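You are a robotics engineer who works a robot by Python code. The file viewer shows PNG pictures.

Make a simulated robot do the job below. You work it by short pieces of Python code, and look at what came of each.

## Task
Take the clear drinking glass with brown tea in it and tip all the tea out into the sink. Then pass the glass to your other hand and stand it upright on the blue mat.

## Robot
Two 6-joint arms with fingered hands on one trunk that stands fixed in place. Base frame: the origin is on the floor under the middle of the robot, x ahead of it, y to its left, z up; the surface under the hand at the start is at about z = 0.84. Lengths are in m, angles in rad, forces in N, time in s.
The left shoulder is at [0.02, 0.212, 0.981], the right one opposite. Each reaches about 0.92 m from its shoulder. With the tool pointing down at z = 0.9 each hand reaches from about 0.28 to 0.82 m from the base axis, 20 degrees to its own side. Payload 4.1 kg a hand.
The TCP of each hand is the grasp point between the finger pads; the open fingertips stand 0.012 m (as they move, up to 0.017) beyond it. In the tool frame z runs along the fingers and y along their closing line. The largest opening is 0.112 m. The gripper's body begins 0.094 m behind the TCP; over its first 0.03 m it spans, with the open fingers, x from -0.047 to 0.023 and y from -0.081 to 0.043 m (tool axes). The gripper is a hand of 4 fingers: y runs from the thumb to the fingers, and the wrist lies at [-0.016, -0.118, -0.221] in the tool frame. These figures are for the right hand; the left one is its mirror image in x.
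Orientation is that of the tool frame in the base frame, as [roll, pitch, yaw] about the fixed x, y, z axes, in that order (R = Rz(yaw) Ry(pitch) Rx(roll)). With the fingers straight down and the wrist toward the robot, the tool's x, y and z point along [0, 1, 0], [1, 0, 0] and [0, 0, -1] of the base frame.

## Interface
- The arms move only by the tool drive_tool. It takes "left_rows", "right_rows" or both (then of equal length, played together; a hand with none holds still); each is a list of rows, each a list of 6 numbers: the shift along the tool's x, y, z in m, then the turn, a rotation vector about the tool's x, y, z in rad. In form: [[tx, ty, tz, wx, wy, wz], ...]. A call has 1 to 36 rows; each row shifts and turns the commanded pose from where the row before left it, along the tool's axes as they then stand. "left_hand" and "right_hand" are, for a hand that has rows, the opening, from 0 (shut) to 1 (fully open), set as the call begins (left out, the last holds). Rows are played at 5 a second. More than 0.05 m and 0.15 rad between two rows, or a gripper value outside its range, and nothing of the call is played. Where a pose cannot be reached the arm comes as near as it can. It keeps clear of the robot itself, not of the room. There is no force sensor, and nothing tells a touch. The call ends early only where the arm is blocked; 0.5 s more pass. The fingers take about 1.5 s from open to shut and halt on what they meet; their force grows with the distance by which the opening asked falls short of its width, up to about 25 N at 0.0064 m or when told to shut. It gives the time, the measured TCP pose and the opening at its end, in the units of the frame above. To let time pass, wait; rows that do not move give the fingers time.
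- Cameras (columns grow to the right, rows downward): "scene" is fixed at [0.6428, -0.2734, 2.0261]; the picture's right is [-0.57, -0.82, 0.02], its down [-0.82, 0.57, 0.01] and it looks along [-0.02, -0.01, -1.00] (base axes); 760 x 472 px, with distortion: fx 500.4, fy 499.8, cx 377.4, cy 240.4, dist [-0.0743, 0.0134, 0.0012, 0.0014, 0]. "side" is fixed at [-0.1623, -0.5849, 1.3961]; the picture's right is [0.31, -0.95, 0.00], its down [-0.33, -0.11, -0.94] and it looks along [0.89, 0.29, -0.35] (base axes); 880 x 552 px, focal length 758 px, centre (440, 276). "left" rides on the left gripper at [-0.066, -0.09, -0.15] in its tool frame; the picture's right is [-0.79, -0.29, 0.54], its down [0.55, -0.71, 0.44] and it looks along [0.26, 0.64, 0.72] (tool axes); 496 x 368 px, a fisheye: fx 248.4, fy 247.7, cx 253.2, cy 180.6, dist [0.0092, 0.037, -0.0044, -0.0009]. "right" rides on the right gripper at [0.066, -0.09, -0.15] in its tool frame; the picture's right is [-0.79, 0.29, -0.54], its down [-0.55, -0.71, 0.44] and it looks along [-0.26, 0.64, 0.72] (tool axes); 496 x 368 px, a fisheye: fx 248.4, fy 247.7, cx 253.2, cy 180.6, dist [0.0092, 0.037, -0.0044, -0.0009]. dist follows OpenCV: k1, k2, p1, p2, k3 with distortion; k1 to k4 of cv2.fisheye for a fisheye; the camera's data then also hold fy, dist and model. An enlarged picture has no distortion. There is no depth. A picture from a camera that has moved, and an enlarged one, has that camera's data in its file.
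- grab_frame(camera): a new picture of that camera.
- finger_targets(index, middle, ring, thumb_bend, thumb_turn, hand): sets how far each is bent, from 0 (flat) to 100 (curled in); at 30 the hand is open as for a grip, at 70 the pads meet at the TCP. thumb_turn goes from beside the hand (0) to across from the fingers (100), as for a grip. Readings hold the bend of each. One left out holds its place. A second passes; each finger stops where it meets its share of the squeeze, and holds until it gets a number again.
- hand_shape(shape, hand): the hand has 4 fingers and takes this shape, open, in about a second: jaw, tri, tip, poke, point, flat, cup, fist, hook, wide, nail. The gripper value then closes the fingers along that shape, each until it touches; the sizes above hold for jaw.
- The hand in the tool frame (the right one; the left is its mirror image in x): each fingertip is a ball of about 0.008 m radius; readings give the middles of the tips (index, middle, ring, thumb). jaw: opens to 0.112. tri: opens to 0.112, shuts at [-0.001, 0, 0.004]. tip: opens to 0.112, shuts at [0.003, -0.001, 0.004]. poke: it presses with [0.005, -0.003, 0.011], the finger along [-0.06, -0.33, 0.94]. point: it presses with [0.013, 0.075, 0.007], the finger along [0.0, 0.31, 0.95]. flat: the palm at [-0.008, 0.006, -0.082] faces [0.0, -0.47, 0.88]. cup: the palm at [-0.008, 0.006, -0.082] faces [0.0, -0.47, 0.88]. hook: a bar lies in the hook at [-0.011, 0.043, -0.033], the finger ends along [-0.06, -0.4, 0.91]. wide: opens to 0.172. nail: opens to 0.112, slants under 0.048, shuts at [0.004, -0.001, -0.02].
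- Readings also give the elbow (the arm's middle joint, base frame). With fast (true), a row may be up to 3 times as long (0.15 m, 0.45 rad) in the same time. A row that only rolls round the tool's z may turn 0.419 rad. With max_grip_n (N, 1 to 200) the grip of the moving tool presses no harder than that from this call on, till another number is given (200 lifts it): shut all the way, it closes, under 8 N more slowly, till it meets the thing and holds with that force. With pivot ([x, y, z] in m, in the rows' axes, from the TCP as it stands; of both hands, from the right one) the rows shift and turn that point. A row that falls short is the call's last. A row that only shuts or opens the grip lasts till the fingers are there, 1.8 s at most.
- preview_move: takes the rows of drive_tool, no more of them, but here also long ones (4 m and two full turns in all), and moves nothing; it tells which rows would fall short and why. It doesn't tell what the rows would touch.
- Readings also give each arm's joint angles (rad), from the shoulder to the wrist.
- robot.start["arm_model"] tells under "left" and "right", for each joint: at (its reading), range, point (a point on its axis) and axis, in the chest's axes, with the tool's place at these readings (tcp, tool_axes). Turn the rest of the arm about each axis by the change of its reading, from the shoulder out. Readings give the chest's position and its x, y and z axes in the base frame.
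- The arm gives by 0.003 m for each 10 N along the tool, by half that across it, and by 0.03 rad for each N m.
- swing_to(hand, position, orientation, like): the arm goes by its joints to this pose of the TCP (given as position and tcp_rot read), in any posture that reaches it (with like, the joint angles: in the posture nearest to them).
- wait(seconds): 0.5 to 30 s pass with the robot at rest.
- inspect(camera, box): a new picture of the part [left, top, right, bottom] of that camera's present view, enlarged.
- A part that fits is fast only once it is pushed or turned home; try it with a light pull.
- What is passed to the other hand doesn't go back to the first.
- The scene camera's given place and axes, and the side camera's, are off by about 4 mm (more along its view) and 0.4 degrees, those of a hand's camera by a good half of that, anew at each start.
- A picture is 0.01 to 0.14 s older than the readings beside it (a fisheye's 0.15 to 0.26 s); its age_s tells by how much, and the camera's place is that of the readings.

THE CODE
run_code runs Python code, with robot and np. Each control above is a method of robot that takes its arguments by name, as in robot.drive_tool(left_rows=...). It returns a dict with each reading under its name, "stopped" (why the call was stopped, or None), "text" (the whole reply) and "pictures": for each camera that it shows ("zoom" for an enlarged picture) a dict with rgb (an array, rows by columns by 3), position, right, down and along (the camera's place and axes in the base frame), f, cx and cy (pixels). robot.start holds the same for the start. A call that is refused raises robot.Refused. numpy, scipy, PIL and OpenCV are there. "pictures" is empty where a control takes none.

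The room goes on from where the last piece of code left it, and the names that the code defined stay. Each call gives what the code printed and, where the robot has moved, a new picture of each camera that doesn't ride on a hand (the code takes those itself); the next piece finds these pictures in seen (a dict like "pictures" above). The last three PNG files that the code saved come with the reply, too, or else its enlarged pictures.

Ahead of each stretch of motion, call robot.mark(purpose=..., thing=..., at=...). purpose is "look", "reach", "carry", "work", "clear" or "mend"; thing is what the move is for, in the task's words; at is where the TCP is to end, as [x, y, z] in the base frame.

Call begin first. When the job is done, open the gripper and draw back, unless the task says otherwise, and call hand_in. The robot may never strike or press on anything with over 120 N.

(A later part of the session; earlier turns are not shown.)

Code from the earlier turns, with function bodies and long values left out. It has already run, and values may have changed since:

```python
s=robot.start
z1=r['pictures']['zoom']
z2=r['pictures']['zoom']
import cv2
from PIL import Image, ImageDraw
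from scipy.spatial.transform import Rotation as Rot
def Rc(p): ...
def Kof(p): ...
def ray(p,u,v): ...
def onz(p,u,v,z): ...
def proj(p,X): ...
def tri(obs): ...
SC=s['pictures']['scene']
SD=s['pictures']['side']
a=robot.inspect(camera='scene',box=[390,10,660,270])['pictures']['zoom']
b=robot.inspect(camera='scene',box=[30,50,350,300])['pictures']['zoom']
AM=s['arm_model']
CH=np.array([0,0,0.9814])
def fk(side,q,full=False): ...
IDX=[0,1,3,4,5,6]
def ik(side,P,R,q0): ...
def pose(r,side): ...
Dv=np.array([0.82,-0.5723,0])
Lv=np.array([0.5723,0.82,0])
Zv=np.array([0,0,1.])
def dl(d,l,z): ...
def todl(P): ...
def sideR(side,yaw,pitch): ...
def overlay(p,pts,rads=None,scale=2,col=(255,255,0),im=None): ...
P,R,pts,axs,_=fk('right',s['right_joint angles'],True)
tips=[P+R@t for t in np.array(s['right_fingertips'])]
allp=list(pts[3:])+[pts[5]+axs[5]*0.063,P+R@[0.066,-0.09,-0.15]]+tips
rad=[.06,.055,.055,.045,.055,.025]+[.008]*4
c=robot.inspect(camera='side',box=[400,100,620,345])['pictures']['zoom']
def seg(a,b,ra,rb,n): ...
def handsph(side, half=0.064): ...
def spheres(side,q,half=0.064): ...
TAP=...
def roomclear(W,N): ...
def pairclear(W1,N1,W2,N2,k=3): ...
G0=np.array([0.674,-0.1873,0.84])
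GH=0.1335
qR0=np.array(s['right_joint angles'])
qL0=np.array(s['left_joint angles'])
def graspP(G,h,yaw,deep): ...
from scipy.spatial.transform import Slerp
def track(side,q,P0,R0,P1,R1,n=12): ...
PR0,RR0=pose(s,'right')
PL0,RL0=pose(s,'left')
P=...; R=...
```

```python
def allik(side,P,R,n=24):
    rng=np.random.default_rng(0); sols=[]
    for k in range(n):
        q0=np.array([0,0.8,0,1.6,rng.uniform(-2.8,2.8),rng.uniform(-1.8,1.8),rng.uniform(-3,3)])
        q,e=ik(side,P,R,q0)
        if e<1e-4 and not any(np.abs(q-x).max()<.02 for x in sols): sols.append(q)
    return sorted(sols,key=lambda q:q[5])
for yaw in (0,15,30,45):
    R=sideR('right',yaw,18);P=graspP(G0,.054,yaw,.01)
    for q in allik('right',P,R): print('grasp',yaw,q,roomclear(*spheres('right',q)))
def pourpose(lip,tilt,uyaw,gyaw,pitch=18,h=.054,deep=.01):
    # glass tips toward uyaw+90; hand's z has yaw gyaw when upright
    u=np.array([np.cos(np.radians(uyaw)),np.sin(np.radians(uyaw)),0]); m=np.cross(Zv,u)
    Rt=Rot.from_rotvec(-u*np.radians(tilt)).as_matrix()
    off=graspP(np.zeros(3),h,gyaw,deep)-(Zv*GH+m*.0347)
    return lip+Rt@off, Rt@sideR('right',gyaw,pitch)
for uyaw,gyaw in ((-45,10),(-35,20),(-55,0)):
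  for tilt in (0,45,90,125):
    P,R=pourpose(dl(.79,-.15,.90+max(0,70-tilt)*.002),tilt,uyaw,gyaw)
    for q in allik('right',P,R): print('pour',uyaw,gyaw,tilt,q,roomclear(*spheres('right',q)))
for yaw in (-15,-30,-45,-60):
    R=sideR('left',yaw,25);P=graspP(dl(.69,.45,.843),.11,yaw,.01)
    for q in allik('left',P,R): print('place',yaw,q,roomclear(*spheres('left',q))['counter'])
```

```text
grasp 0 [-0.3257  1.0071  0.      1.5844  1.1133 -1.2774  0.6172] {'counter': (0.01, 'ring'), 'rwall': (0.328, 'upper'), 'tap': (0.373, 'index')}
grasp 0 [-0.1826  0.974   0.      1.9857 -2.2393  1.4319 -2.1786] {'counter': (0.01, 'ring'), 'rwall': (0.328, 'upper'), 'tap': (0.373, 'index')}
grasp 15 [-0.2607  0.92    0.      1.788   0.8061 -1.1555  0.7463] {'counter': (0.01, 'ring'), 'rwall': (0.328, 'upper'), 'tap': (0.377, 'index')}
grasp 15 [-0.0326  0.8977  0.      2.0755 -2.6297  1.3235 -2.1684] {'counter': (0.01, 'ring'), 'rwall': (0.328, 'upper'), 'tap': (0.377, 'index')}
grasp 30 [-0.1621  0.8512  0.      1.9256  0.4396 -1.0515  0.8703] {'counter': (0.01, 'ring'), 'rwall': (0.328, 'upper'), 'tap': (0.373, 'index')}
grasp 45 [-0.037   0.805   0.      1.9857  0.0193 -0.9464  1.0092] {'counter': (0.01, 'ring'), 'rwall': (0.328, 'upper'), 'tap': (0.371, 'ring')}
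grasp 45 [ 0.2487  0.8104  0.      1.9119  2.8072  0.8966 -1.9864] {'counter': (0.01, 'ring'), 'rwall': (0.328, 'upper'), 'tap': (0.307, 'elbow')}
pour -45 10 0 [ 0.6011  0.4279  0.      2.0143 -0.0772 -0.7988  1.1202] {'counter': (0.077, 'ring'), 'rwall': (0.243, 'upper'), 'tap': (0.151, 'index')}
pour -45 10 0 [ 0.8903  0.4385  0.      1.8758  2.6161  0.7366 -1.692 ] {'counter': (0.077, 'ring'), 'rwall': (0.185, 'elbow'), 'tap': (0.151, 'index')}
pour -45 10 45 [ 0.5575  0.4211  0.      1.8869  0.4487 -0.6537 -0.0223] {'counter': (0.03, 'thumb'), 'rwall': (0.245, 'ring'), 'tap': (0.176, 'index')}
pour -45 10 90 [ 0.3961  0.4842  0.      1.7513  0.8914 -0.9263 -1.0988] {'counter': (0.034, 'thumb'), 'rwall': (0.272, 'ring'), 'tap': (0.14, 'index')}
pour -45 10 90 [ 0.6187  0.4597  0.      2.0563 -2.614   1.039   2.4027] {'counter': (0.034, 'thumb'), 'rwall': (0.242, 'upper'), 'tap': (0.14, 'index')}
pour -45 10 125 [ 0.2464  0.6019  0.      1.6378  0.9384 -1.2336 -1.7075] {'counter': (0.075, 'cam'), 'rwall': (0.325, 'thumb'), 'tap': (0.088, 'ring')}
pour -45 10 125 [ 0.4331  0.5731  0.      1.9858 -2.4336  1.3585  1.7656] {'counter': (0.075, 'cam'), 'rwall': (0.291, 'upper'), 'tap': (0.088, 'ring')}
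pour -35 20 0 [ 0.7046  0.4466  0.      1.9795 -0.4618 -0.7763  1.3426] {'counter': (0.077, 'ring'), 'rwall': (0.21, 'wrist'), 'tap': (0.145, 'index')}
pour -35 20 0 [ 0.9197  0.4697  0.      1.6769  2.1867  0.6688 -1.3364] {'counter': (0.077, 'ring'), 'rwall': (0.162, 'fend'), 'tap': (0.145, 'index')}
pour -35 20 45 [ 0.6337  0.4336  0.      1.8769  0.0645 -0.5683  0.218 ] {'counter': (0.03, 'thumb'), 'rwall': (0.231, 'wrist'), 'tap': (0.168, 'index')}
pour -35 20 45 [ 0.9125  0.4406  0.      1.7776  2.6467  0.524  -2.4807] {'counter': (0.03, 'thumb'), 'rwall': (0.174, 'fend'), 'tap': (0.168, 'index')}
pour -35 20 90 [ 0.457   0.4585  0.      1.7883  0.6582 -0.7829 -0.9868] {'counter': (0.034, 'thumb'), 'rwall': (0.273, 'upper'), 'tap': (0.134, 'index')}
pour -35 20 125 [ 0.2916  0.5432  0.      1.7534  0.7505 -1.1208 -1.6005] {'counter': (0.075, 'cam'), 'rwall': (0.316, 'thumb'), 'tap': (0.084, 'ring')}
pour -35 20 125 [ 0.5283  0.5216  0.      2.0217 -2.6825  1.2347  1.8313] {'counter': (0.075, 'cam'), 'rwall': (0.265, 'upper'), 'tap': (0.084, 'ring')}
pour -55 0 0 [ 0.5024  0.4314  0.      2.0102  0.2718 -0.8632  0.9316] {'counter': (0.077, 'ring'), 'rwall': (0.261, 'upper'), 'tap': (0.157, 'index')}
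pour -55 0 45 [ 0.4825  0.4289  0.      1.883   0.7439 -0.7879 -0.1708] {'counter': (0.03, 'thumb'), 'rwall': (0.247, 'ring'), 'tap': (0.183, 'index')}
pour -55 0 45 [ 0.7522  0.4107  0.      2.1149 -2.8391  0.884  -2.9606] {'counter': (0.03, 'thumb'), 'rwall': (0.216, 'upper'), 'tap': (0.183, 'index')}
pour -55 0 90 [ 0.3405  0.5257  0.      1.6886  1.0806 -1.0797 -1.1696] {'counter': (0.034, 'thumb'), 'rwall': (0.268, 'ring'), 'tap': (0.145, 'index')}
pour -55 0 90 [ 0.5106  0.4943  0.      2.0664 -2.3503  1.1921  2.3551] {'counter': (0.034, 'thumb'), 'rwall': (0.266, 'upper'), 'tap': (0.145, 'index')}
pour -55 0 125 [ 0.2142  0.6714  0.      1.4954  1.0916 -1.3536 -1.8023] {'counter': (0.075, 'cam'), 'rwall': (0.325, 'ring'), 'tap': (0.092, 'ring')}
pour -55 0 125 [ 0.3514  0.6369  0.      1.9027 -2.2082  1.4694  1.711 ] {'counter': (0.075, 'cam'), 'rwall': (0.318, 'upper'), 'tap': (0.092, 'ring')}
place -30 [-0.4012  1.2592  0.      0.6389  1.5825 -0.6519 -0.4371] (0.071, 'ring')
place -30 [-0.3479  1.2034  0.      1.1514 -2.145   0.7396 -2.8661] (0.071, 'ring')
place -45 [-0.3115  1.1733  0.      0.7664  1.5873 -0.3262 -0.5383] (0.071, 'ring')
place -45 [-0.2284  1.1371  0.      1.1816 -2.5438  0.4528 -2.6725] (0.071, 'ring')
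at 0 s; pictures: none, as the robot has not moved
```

```python
qRg=np.array([-0.1621,0.8512,0,1.9256,0.4396,-1.0515,0.8703])
H=np.array([0.63,-0.13,0.93])
for yR in (45,60,75):
    R=sideR('right',yR,18);P=graspP(H,.054,yR,.01)
    qR,e=ik('right',P,R,qRg); print('R',yR,qR,round(e,4))
    WR,NR=spheres('right',qR,.041)
    for yL in (-50,-65,-80):
      for pL in (25,):
        R=sideR('left',yL,pL);P=graspP(H,.113,yL,.01)
        for q in allik('left',P,R,14):
            print('   L',yL,pL,q,pairclear(WR,NR,*spheres('left',q),k=4))
for d,l in ((.66,.41),(.68,.45)):
 for yaw in (-30,-40,-50,-60,-70):
    R=sideR('left',yaw,25);P=graspP(dl(d,l,.843),.113,yaw,.01)
    for q in allik('left',P,R,14): print('place',d,l,yaw,q)
```

```text
R 45 [-0.2557  0.5912  0.      2.0901  0.302  -0.8527  0.8784] 0.0
   L -50 25 [-0.6891  0.7902  0.      1.4663  1.2586 -0.625   0.0068] [(('fend', 'wrist'), -0.005), (('palm', 'thumb'), -0.001), (('fore', 'wrist'), -0.0), (('fend', 'flange'), 0.008)]
   L -50 25 [-0.555   0.7609  0.      1.8564 -2.4185  0.7536 -2.5823] [(('fend', 'wrist'), -0.006), (('palm', 'thumb'), -0.001), (('fore', 'wrist'), -0.001), (('fend', 'flange'), 0.008)]
   L -65 25 [-0.6076  0.7444  0.      1.5169  0.9604 -0.3374  0.1531] [(('palm', 'thumb'), 0.003), (('thumb', 'thumb'), 0.016), (('index', 'thumb'), 0.024), (('index', 'ring'), 0.034)]
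   L -80 25 [-0.5455  0.7383  0.      1.6473 -0.0649 -0.2618  1.0368] [(('thumb', 'thumb'), 0.009), (('palm', 'thumb'), 0.01), (('index', 'ring'), 0.023), (('index', 'middle'), 0.029)]
   L -80 25 [-0.412   0.7512  0.      1.3879  1.6444  0.1306 -0.7415] [(('thumb', 'thumb'), 0.009), (('palm', 'thumb'), 0.01), (('index', 'ring'), 0.023), (('index', 'middle'), 0.029)]
R 60 [-0.1122  0.5687  0.      2.1123 -0.2175 -0.7557  1.1325] 0.0
   L -50 25 [-0.6891  0.7902  0.      1.4663  1.2586 -0.625   0.0068] [(('palm', 'thumb'), 0.003), (('thumb', 'thumb'), 0.016), (('index', 'thumb'), 0.024), (('index', 'ring'), 0.034)]
   L -50 25 [-0.555   0.7609  0.      1.8564 -2.4185  0.7536 -2.5823] [(('palm', 'thumb'), 0.003), (('thumb', 'thumb'), 0.016), (('index', 'thumb'), 0.024), (('index', 'ring'), 0.034)]
   L -65 25 [-0.6076  0.7444  0.      1.5169  0.9604 -0.3374  0.1531] [(('thumb', 'thumb'), 0.009), (('palm', 'thumb'), 0.01), (('index', 'ring'), 0.023), (('index', 'middle'), 0.029)]
   L -80 25 [-0.5455  0.7383  0.      1.6473 -0.0649 -0.2618  1.0368] [(('thumb', 'thumb'), 0.011), (('index', 'ring'), 0.014), (('palm', 'thumb'), 0.023), (('index', 'middle'), 0.025)]
   L -80 25 [-0.412   0.7512  0.      1.3879  1.6444  0.1306 -0.7415] [(('thumb', 'thumb'), 0.011), (('index', 'ring'), 0.014), (('palm', 'thumb'), 0.023), (('index', 'middle'), 0.025)]
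R 75 [ 0.0435  0.5927  0.      2.0482 -0.8207 -0.7366  1.4673] 0.0
   L -50 25 [-0.6891  0.7902  0.      1.4663  1.2586 -0.625   0.0068] [(('thumb', 'thumb'), 0.009), (('palm', 'thumb'), 0.01), (('index', 'ring'), 0.023), (('index', 'middle'), 0.029)]
   L -50 25 [-0.555   0.7609  0.      1.8564 -2.4185  0.7536 -2.5823] [(('thumb', 'thumb'), 0.009), (('palm', 'thumb'), 0.01), (('index', 'ring'), 0.023), (('index', 'middle'), 0.029)]
   L -65 25 [-0.6076  0.7444  0.      1.5169  0.9604 -0.3374  0.1531] [(('thumb', 'thumb'), 0.011), (('index', 'ring'), 0.014), (('palm', 'thumb'), 0.023), (('index', 'middle'), 0.025)]
   L -80 25 [-0.5455  0.7383  0.      1.6473 -0.0649 -0.2618  1.0368] [(('index', 'ring'), 0.01), (('thumb', 'thumb'), 0.016), (('index', 'middle'), 0.023), (('middle', 'ring'), 0.029)]
   L -80 25 [-0.412   0.7512  0.      1.3879  1.6444  0.1306 -0.7415] [(('index', 'ring'), 0.01), (('thumb', 'thumb'), 0.016), (('index', 'middle'), 0.023), (('middle', 'ring'), 0.029)]
place 0.66 0.41 -30 [-0.4771  1.1428  0.      0.9396  1.3986 -0.7365 -0.1584]
place 0.66 0.41 -30 [-0.395   1.1015  0.      1.402  -2.212   0.8501 -2.7198]
place 0.66 0.41 -40 [-0.4297  1.083   0.      1.0376  1.2734 -0.5427 -0.1081]
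place 0.66 0.41 -40 [-0.3127  1.051   0.      1.4403 -2.4644  0.6843 -2.6264]
place 0.66 0.41 -50 [-0.3787  1.0487  0.      1.077   1.1297 -0.3425 -0.0523]
place 0.66 0.41 -50 [-0.2293  1.0266  0.      1.3968 -2.7727  0.4912 -2.4757]
place 0.66 0.41 -60 [-0.3394  1.0399  0.      1.0827  0.8297 -0.1558  0.1642]
place 0.66 0.41 -70 [-0.3061  1.0396  0.      1.2538 -0.3076 -0.2315  1.2146]
place 0.66 0.41 -70 [-0.2557  1.062   0.      0.95    1.0702  0.1297 -0.1762]
place 0.68 0.45 -30 [-0.4057  1.2149  0.      0.7278  1.5259 -0.6568 -0.3639]
place 0.68 0.45 -30 [-0.3429  1.165   0.      1.2213 -2.179   0.7543 -2.8247]
place 0.68 0.45 -40 [-0.3518  1.1532  0.      0.824   1.4741 -0.446  -0.3762]
place 0.68 0.45 -40 [-0.263   1.115   0.      1.2579 -2.4323  0.5725 -2.7125]
place 0.68 0.45 -50 [-0.2786  1.1243  0.      0.8391  1.5742 -0.2163 -0.5607]
place 0.68 0.45 -50 [-0.1819  1.0983  0.      1.1928 -2.7692  0.3557 -2.5163]
place 0.68 0.45 -70 [-0.2342  1.1257  0.      1.0949 -0.7461 -0.1959  1.6165]
place 0.68 0.45 -70 [-0.2416  1.1705  0.      0.7299  0.6292  0.2154  0.2654]
at 0 s; pictures: none, as the robot has not moved
```

```python
def glassclear(W,N,B,ax=Zv,r=.035):
    rel=W[:,:3]-B; a=rel@ax; rad=np.linalg.norm(rel-np.outer(a,ax),axis=1)
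    c=np.hypot(np.maximum(rad-r,0),np.maximum(np.maximum(a-GH,-a),0))-W[:,3]; i=c.argmin(); return round(float(c[i]),3),N[i]
def eul(R): return Rot.from_matrix(R).as_euler('xyz').tolist()
YG,PG,HG,DG=30,15,.053,.004
RG=sideR('right',YG,PG); PGr=graspP(G0,HG,YG,DG)
fw=np.array([np.cos(np.radians(YG)),np.sin(np.radians(YG)),0])
Ppre=PGr-.115*fw+[0,0,.055]
qpre,e=ik('right',Ppre,RG,qRg); print(Ppre,qpre,e)
WL,NL=spheres('left',qL0)
for t in np.linspace(0,1,11):
    q=qR0+(qpre-qR0)*t; W,N=spheres('right',q)
    print(round(t,1),fk('right',q)[0],roomclear(W,N),glassclear(W,N,G0),pairclear(W,N,WL,NL,1))
# second estimate of the glass's place from the hand cameras at the start
for c in ('left','right'):
    p=s['pictures'][c]
    th=np.linspace(0,2*np.pi,24,endpoint=False)
    ring=lambda B,z,r: B+np.c_[r*np.cos(th),r*np.sin(th),z+0*th]
    pts=np.vstack([ring(G0,GH,.0347),ring(G0,0,.031)])
    uv=proj(p,pts); m=uv.mean(0)*8
    overlay(p,pts,scale=8).crop((m[0]-300,m[1]-350,m[0]+300,m[1]+350)).save(c+'.png')
Image.fromarray(np.hstack([np.array(Image.open(c+'.png')) for c in ('left','right')])).save('a.png')
```

```text
[ 0.5779 -0.2428  0.948 ] [-0.0881  0.5766  0.      2.367   0.3043 -1.2331  1.0008] 4.591320391942654e-09
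0.0 [ 0.4016 -0.4568  1.1674] {'counter': (0.286, 'upper'), 'rwall': (0.217, 'upper'), 'tap': (0.197, 'ring')} (0.36, 'index') [(('upper', 'upper'), 0.304)]
0.1 [ 0.4594 -0.4075  1.1362] {'counter': (0.276, 'thumb'), 'rwall': (0.232, 'upper'), 'tap': (0.182, 'ring')} (0.28, 'index') [(('fend', 'cam'), 0.296)]
0.2 [ 0.5055 -0.3574  1.1082] {'counter': (0.246, 'thumb'), 'rwall': (0.247, 'upper'), 'tap': (0.198, 'ring')} (0.212, 'index') [(('fend', 'cam'), 0.278)]
0.3 [ 0.5411 -0.3112  1.0837] {'counter': (0.22, 'thumb'), 'rwall': (0.264, 'upper'), 'tap': (0.227, 'ring')} (0.156, 'index') [(('fend', 'cam'), 0.265)]
0.4 [ 0.5678 -0.2724  1.0618] {'counter': (0.197, 'ring'), 'rwall': (0.281, 'upper'), 'tap': (0.256, 'palm')} (0.113, 'index') [(('cam', 'index'), 0.251)]
0.5 [ 0.587  -0.2432  1.0416] {'counter': (0.172, 'ring'), 'rwall': (0.298, 'upper'), 'tap': (0.28, 'palm')} (0.077, 'middle') [(('cam', 'index'), 0.234)]
0.6 [ 0.5994 -0.2247  1.0217] {'counter': (0.148, 'ring'), 'rwall': (0.317, 'upper'), 'tap': (0.301, 'palm')} (0.05, 'middle') [(('cam', 'index'), 0.225)]
0.7 [ 0.605  -0.2168  1.0017] {'counter': (0.123, 'ring'), 'rwall': (0.328, 'upper'), 'tap': (0.319, 'palm')} (0.033, 'middle') [(('cam', 'index'), 0.22)]
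0.8 [ 0.6035 -0.2185  0.9818] {'counter': (0.1, 'ring'), 'rwall': (0.328, 'upper'), 'tap': (0.33, 'palm')} (0.033, 'index') [(('cam', 'index'), 0.223)]
0.9 [ 0.5944 -0.228   0.9632] {'counter': (0.08, 'ring'), 'rwall': (0.328, 'upper'), 'tap': (0.332, 'index')} (0.049, 'index') [(('cam', 'index'), 0.232)]
1.0 [ 0.5779 -0.2428  0.948 ] {'counter': (0.064, 'ring'), 'rwall': (0.328, 'upper'), 'tap': (0.327, 'index')} (0.077, 'index') [(('elbow', 'cam'), 0.233)]
at 0 s; pictures: left.png, right.png, a.png
```

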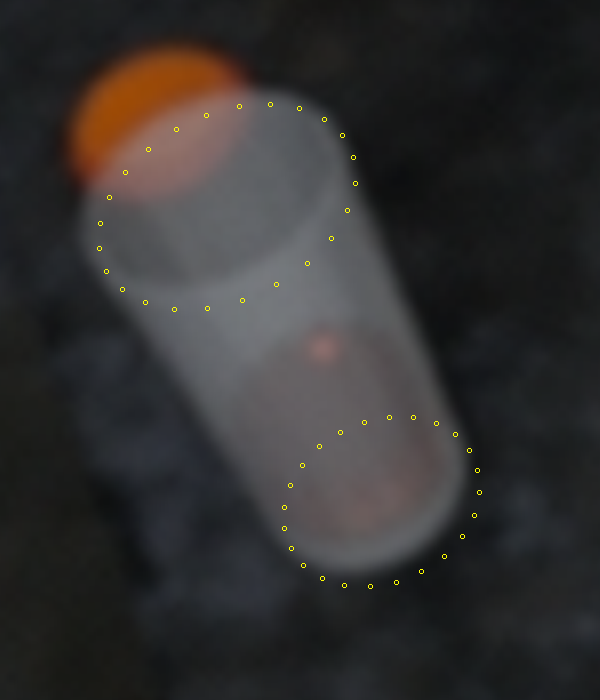

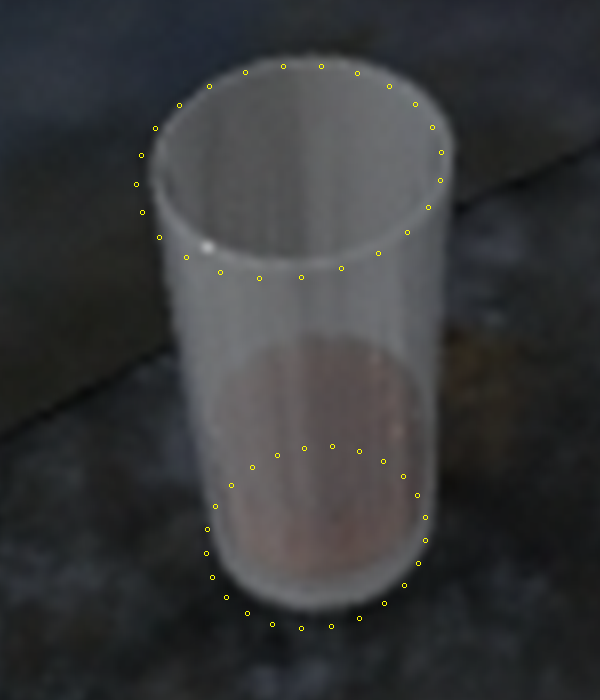

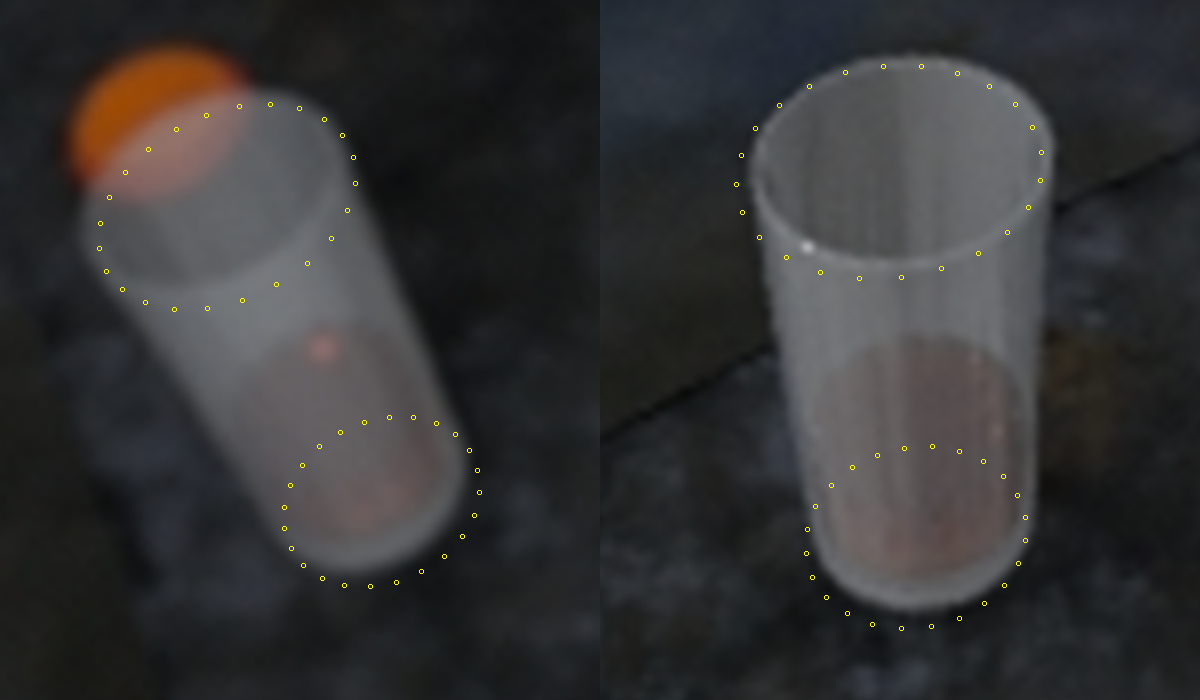

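```python
for yg,back,up in ((30,.135,.07),(40,.125,.06),(40,.14,.07),(45,.13,.065)):
    R=sideR('right',yg,PG); f=np.array([np.cos(np.radians(yg)),np.sin(np.radians(yg)),0])
    P=graspP(G0,HG,yg,DG)-back*f+[0,0,up]
    q1,e=ik('right',P,R,qRg)
    cl=[glassclear(*spheres('right',qR0+(q1-qR0)*t),G0) for t in np.linspace(0,1,21)]
    print(yg,back,up,P,q1,min(cl))
```

```text
30 0.135 0.07 [ 0.5606 -0.2528  0.963 ] [-0.0792  0.5037  0.      2.4237  0.2967 -1.2172  0.9976] (0.046, 'middle')
40 0.125 0.06 [ 0.5813 -0.2651  0.953 ] [ 0.0921  0.5074  0.      2.3666 -0.0583 -1.0959  1.0689] (0.064, 'index')
40 0.14 0.07 [ 0.5698 -0.2747  0.963 ] [ 0.1136  0.4575  0.      2.3986 -0.0827 -1.0785  1.0769] (0.077, 'index')
45 0.13 0.065 [ 0.5849 -0.2764  0.958 ] [ 0.1791  0.4823  0.      2.3359 -0.2541 -1.0187  1.1354] (0.081, 'index')
at 0 s; pictures: none, as the robot has not moved
```

```python
YG=40; RG=sideR('right',YG,PG); PGr=graspP(G0,HG,YG,DG)
fw=np.array([np.cos(np.radians(YG)),np.sin(np.radians(YG)),0])
Ppre=PGr-.125*fw+[0,0,.06]; qpre,e=ik('right',Ppre,RG,qRg)
robot.mark(purpose='reach',thing='clear drinking glass with brown tea',at=PGr.tolist())
r=robot.swing_to(hand='right',position=Ppre.tolist(),orientation=eul(RG),like=qpre.tolist())
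print(r['text']); last=r
pr=robot.grab_frame(camera='right')['pictures']['right']
th=np.linspace(0,2*np.pi,24,endpoint=False)
def glasspts(B,ax=Zv,n=24):
    th=np.linspace(0,2*np.pi,n,endpoint=False)
    e1=np.cross(ax,[1,0.3,0.1]);e1/=np.linalg.norm(e1);e2=np.cross(ax,e1)
    c=np.outer(np.cos(th),e1)+np.outer(np.sin(th),e2)
    return np.vstack([B+ax*GH+.0347*c,B+.031*c])
overlay(pr,glasspts(G0),scale=3).save('a.png')
```

```text
time: 3.0
left_position: [0.4616, 0.0459, 1.1608]
left_tcp_rot: [-3.141, 0.001, 1.176]
left_gripper_width: 0.1117
left_shape: jaw
left_bend: [30.0, 30.0, 30.0, 30.0, 97.0]
left_fingertips: [[-0.0124, 0.0627, 0.0035], [0.0117, 0.064, 0.0048], [0.0342, 0.0643, -0.0004], [0.0005, -0.0642, 0.0023]]
left_joint angles: [-0.74, 0.23, 0.0, 1.621, -0.541, 0.941, 0.485]
left_elbow: [0.1106, 0.2563, 1.3402]
right_position: [0.5817, -0.2653, 0.9523]
right_tcp_rot: [-3.141, -1.309, 0.698]
right_gripper_width: 0.1118
right_shape: jaw
right_bend: [30.0, 30.0, 30.0, 30.0, 97.0]
right_fingertips: [[0.0118, 0.0627, 0.0039], [-0.0114, 0.0642, 0.0047], [-0.034, 0.0644, 0.0004], [-0.0005, -0.0635, 0.0015]]
right_joint angles: [0.091, 0.506, 0.0, 2.365, -0.058, -1.094, 1.068]
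right_elbow: [0.2327, -0.3361, 1.2635]
chest position: [0.0001, 0.0002, 0.9814]
chest axes: [[1.0, 0.0, 0.0], [0.0, 1.0, 0.0], [0.0, 0.0, 1.0]]
at 3 s; pictures: scene, side, a.png
```

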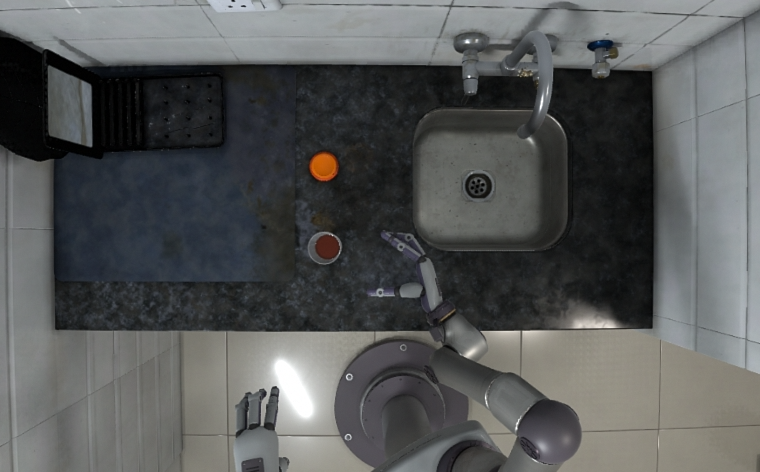

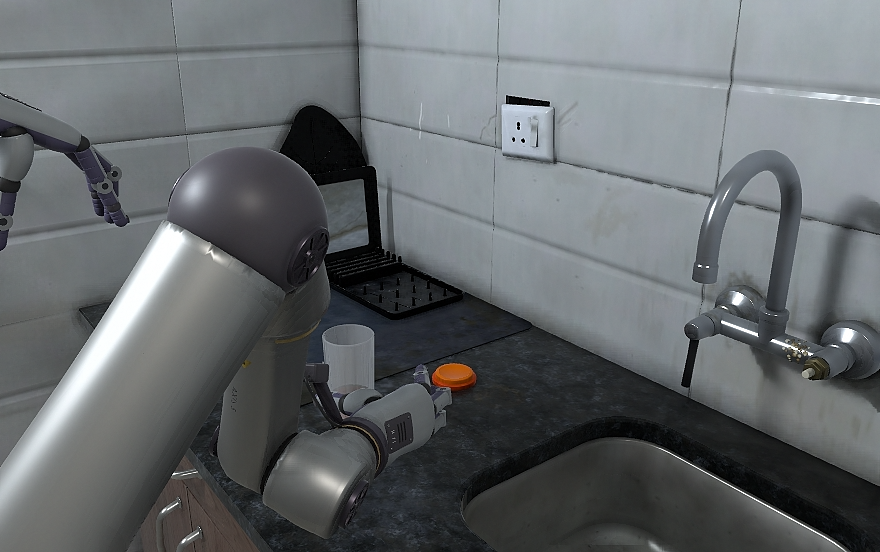

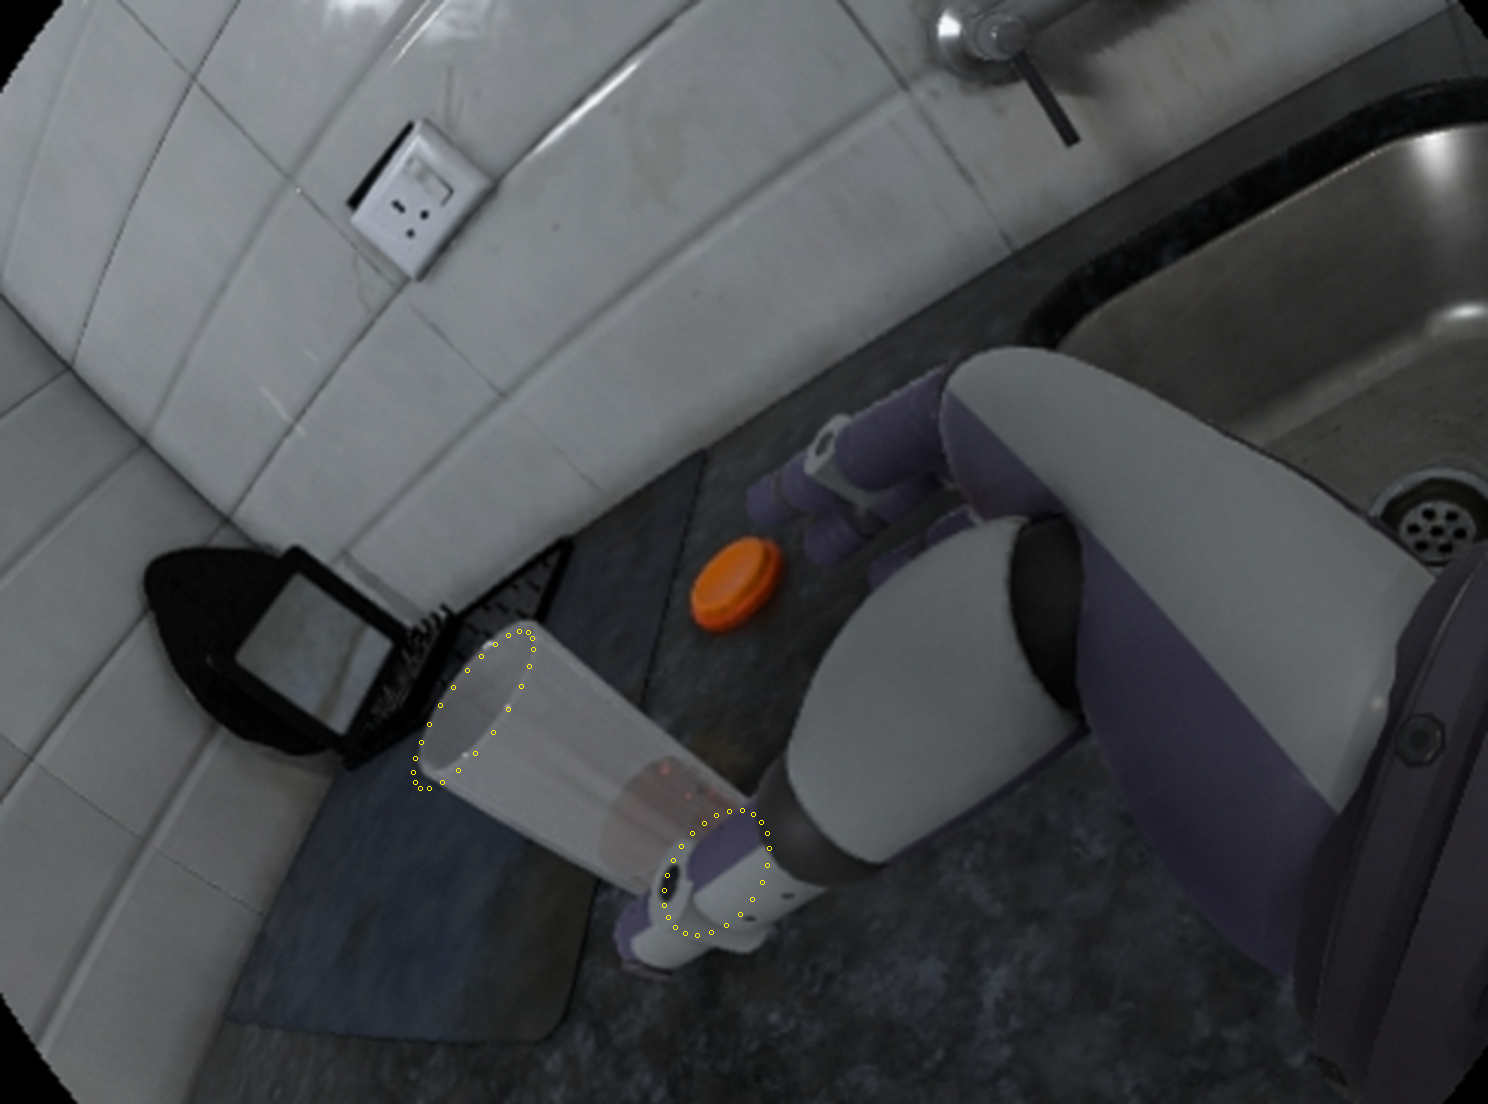

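```python
P,R=pose(last,'right'); tips=[P+R@t for t in np.array(last['right_fingertips'])]
a=robot.inspect(camera='scene',box=[295,210,455,320])['pictures']['zoom']
im=overlay(a,tips,[.008]*4,scale=2); overlay(a,glasspts(G0),scale=2,im=im).save('a.png')
b=robot.inspect(camera='right',box=[120,190,270,320])['pictures']['zoom']
im=overlay(b,glasspts(G0),scale=2); overlay(b,tips,[.008]*4,scale=2,im=im).save('b.png')
c=robot.inspect(camera='left',box=[280,20,400,140])['pictures']['zoom']
im=overlay(c,glasspts(G0),scale=2); overlay(c,tips,[.008]*4,scale=2,im=im).save('c.png')
```

```text
at 3 s; pictures: a.png, b.png, c.png
```

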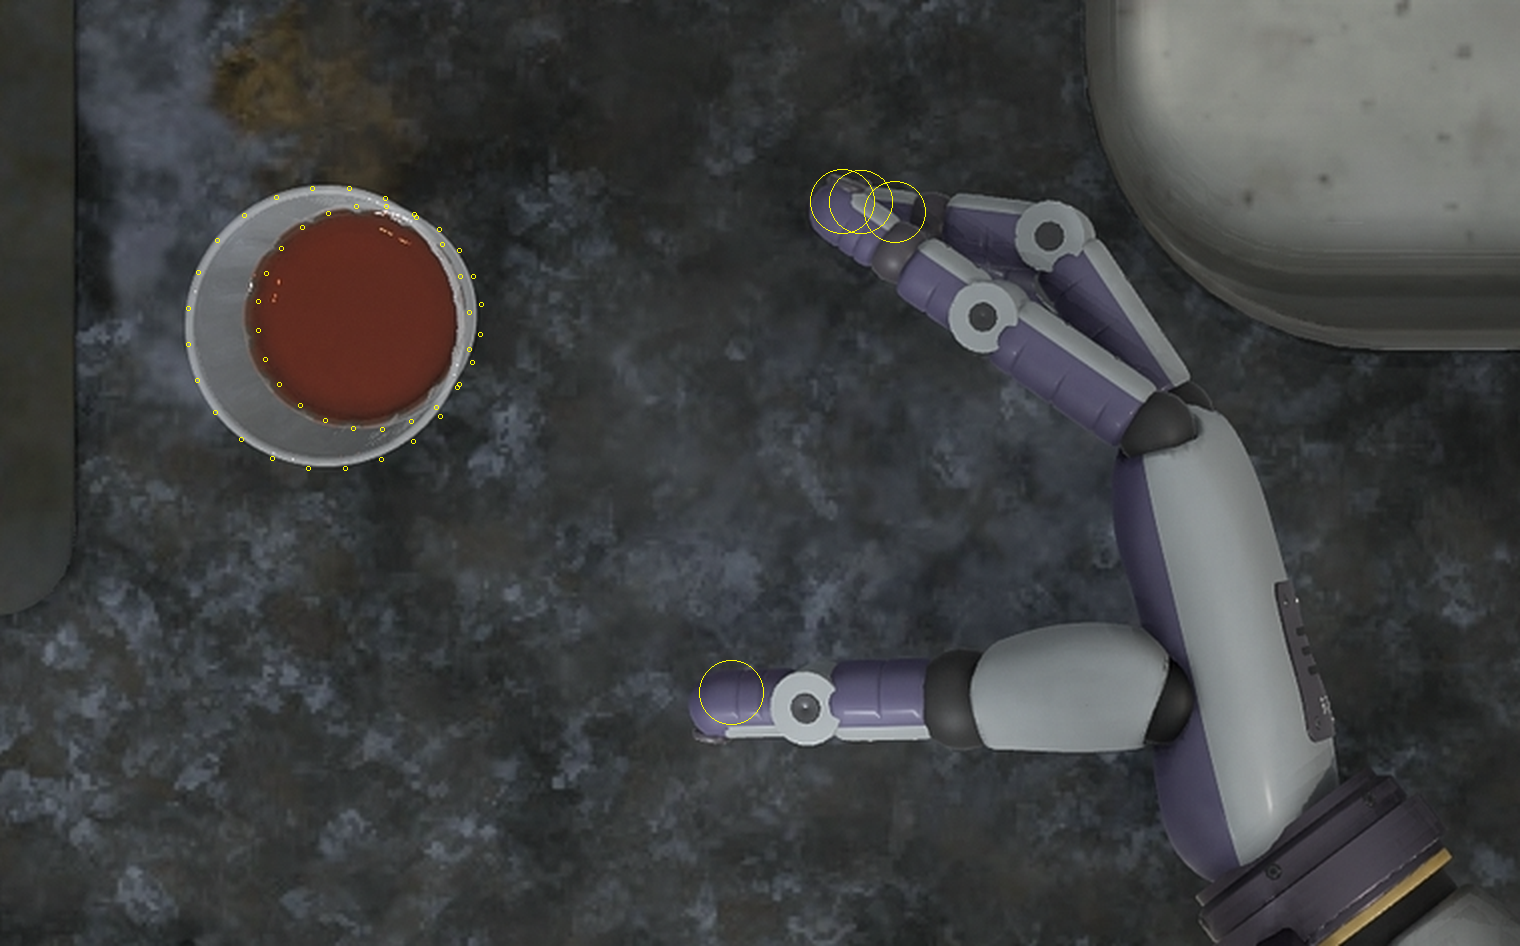

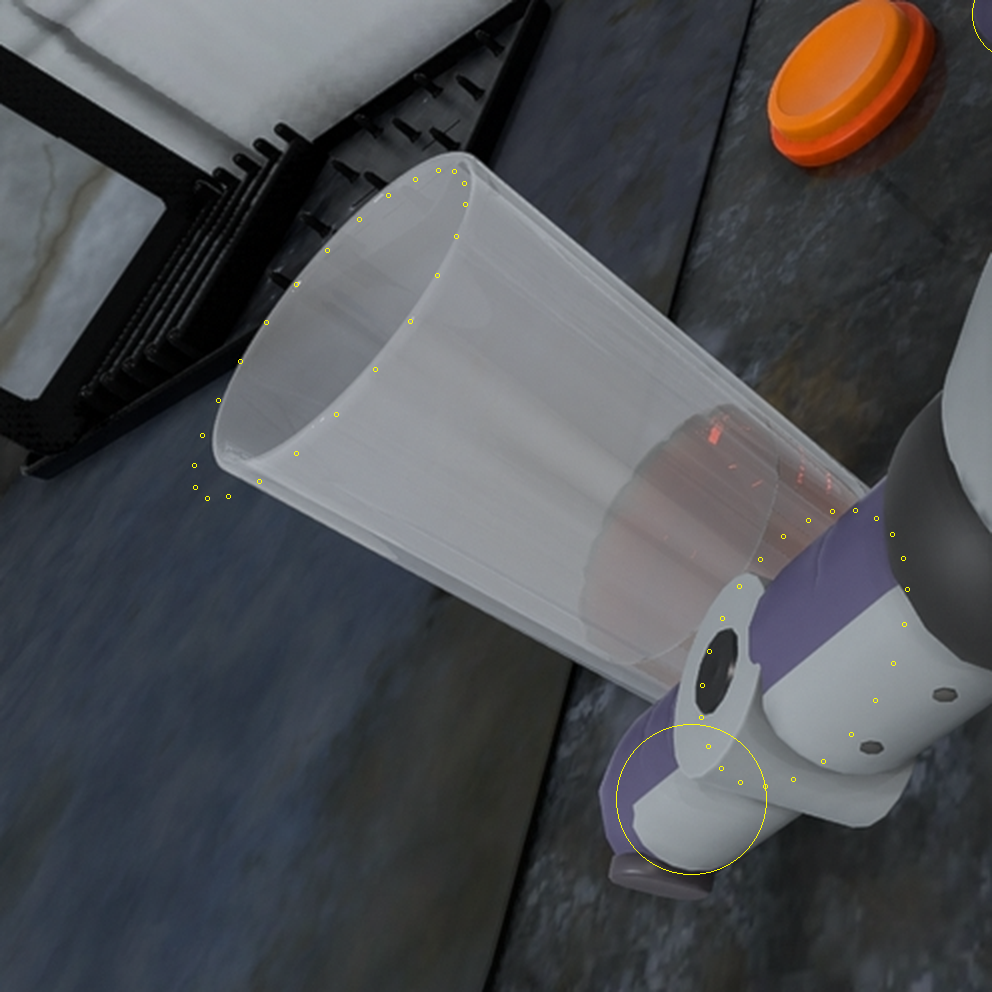

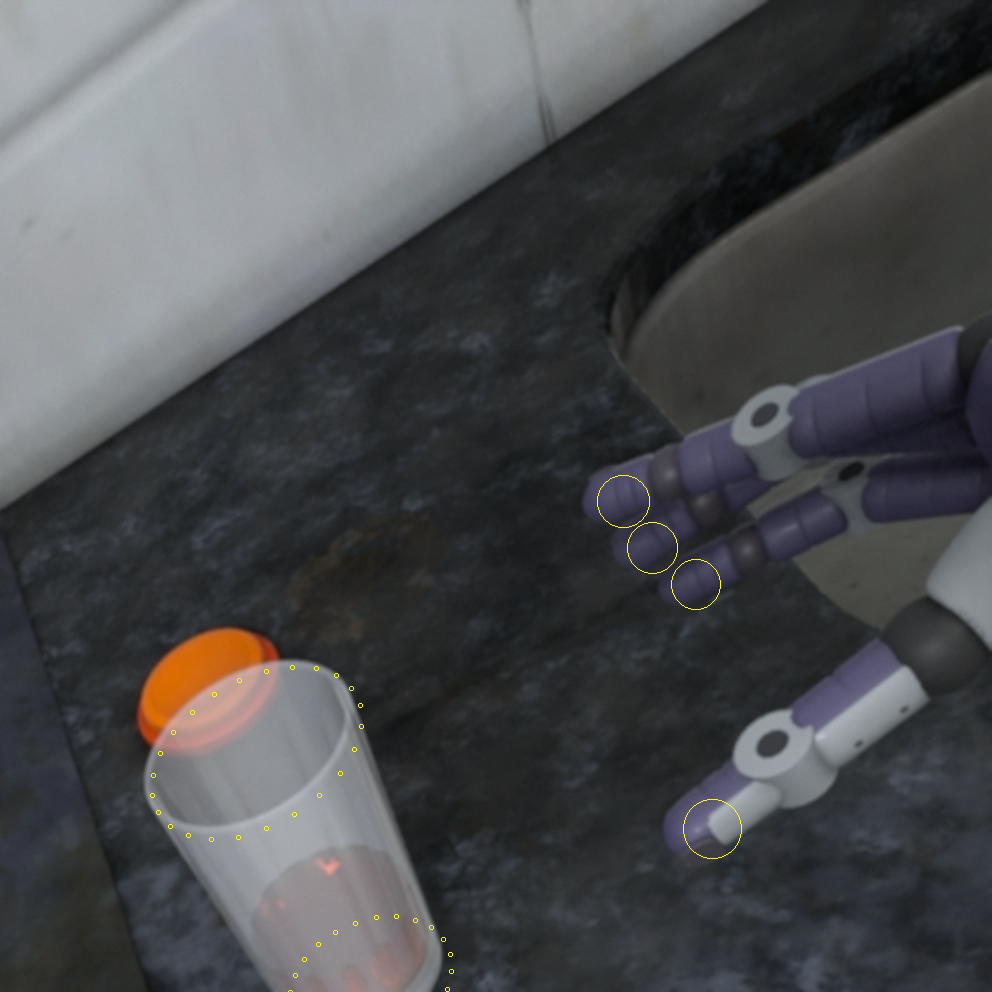

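```python
G1=G0+0.003*Dv
CMD={'right':(Ppre.copy(),RG.copy()),'left':(PL0.copy(),RL0.copy())}
def torows(start,poses):
    P,R=start; rows=[]
    for P1,R1 in poses:
        rows.append(np.r_[R.T@(P1-P),Rot.from_matrix(R.T@R1).as_rotvec()].tolist()); P,R=P1,R1
    return rows
def ease(n):
    t=np.arange(1,n+1)/n; return t*t*(3-2*t)
def bez(ctrl,t):
    c=[np.array(x,float) for x in ctrl]
    while len(c)>1: c=[a+(b-a)*t for a,b in zip(c[:-1],c[1:])]
    return c[0]
def rlerp(R0,R1,t): return R0@Rot.from_rotvec(Rot.from_matrix(R0.T@R1).as_rotvec()*t).as_matrix()
def rowmax(rows): a=np.array(rows); return round(np.linalg.norm(a[:,:3],axis=1).max(),4),round(np.linalg.norm(a[:,3:],axis=1).max(),4)
def brief(r):
    print('t',r['time'],'stopped',r['stopped'])
    for sd in ('left','right'):
        P,R=pose(r,sd); print(sd,P,'err',P-CMD[sd][0],Rot.from_matrix(R@CMD[sd][1].T).as_rotvec(),'w',r[sd+'_gripper_width'],'bend',r[sd+'_bend'],'q',r[sd+'_joint angles'])
def drive(left=None,right=None,**kw):
    global last
    if left is not None: kw['left_rows']=torows(CMD['left'],left)
    if right is not None: kw['right_rows']=torows(CMD['right'],right)
    r=robot.drive_tool(**kw)
    if left is not None: CMD['left']=left[-1]
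    if right is not None: CMD['right']=right[-1]
    last=r; brief(r)
    if r['stopped']: print(r['text'])
    return r
DG=.007; PGr=graspP(G1,HG,YG,DG)
path=[(bez([Ppre,PGr-.055*fw+[0,0,.012],PGr],t),RG) for t in ease(8)]
print(rowmax(torows(CMD['right'],path)))
robot.mark(purpose='reach',thing='clear drinking glass with brown tea',at=PGr.tolist())
r=drive(right=path)
P,R=pose(r,'right')
if not r['stopped'] and np.linalg.norm(P-PGr)<.004:
    r=drive(right=[CMD['right']],right_hand=0,max_grip_n=20)
print(r['right_fingertips'])
P,R=pose(last,'right'); tips=[P+R@t for t in np.array(last['right_fingertips'])]
a=robot.inspect(camera='scene',box=[275,200,435,310])['pictures']['zoom']
im=overlay(a,tips,[.008]*4,scale=2); overlay(a,glasspts(G1),scale=2,im=im).save('a.png')
c=robot.inspect(camera='left',box=[280,70,400,190])['pictures']['zoom']
im=overlay(c,glasspts(G1),scale=2); overlay(c,tips,[.008]*4,scale=2,im=im).save('c.png')
pr0=robot.grab_frame(camera='right')['pictures']['right']
overlay(pr0,glasspts(G1),scale=2).save('b.png')
```

```text
(np.float64(0.0272), np.float64(0.0))
t 4.9 stopped None
left [0.4616 0.046  1.1608] err [-0.0001  0.      0.    ] [0. 0. 0.] w 0.1117 bend [30.0, 30.0, 30.0, 30.0, 97.0] q [-0.74, 0.23, 0.0, 1.621, -0.541, 0.941, 0.485]
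right [ 0.6816 -0.1843  0.892 ] err [-0.0002  0.0002 -0.001 ] [-0.0014  0.0014  0.0013] w 0.1118 bend [30.0, 30.0, 30.0, 30.0, 97.0] q [-0.063, 0.838, 0.0, 1.986, 0.113, -1.047, 1.016]
t 7.6 stopped None
left [0.4617 0.046  1.1608] err [0. 0. 0.] [0. 0. 0.] w 0.1117 bend [30.0, 30.0, 30.0, 30.0, 97.0] q [-0.74, 0.23, 0.0, 1.621, -0.541, 0.941, 0.485]
right [ 0.6814 -0.184   0.892 ] err [-0.0004  0.0005 -0.001 ] [-0.0028  0.0002  0.0015] w 0.0542 bend [51.0, 50.0, 50.0, 51.0, 100.0] q [-0.063, 0.836, 0.0, 1.988, 0.115, -1.047, 1.014]
[[0.0087, 0.0351, 0.0035], [-0.0109, 0.0364, 0.0042], [-0.0319, 0.0359, 0.0002], [0.0013, -0.0361, 0.0028]]
at 8 s; pictures: scene, side, a.png, c.png, b.png
```

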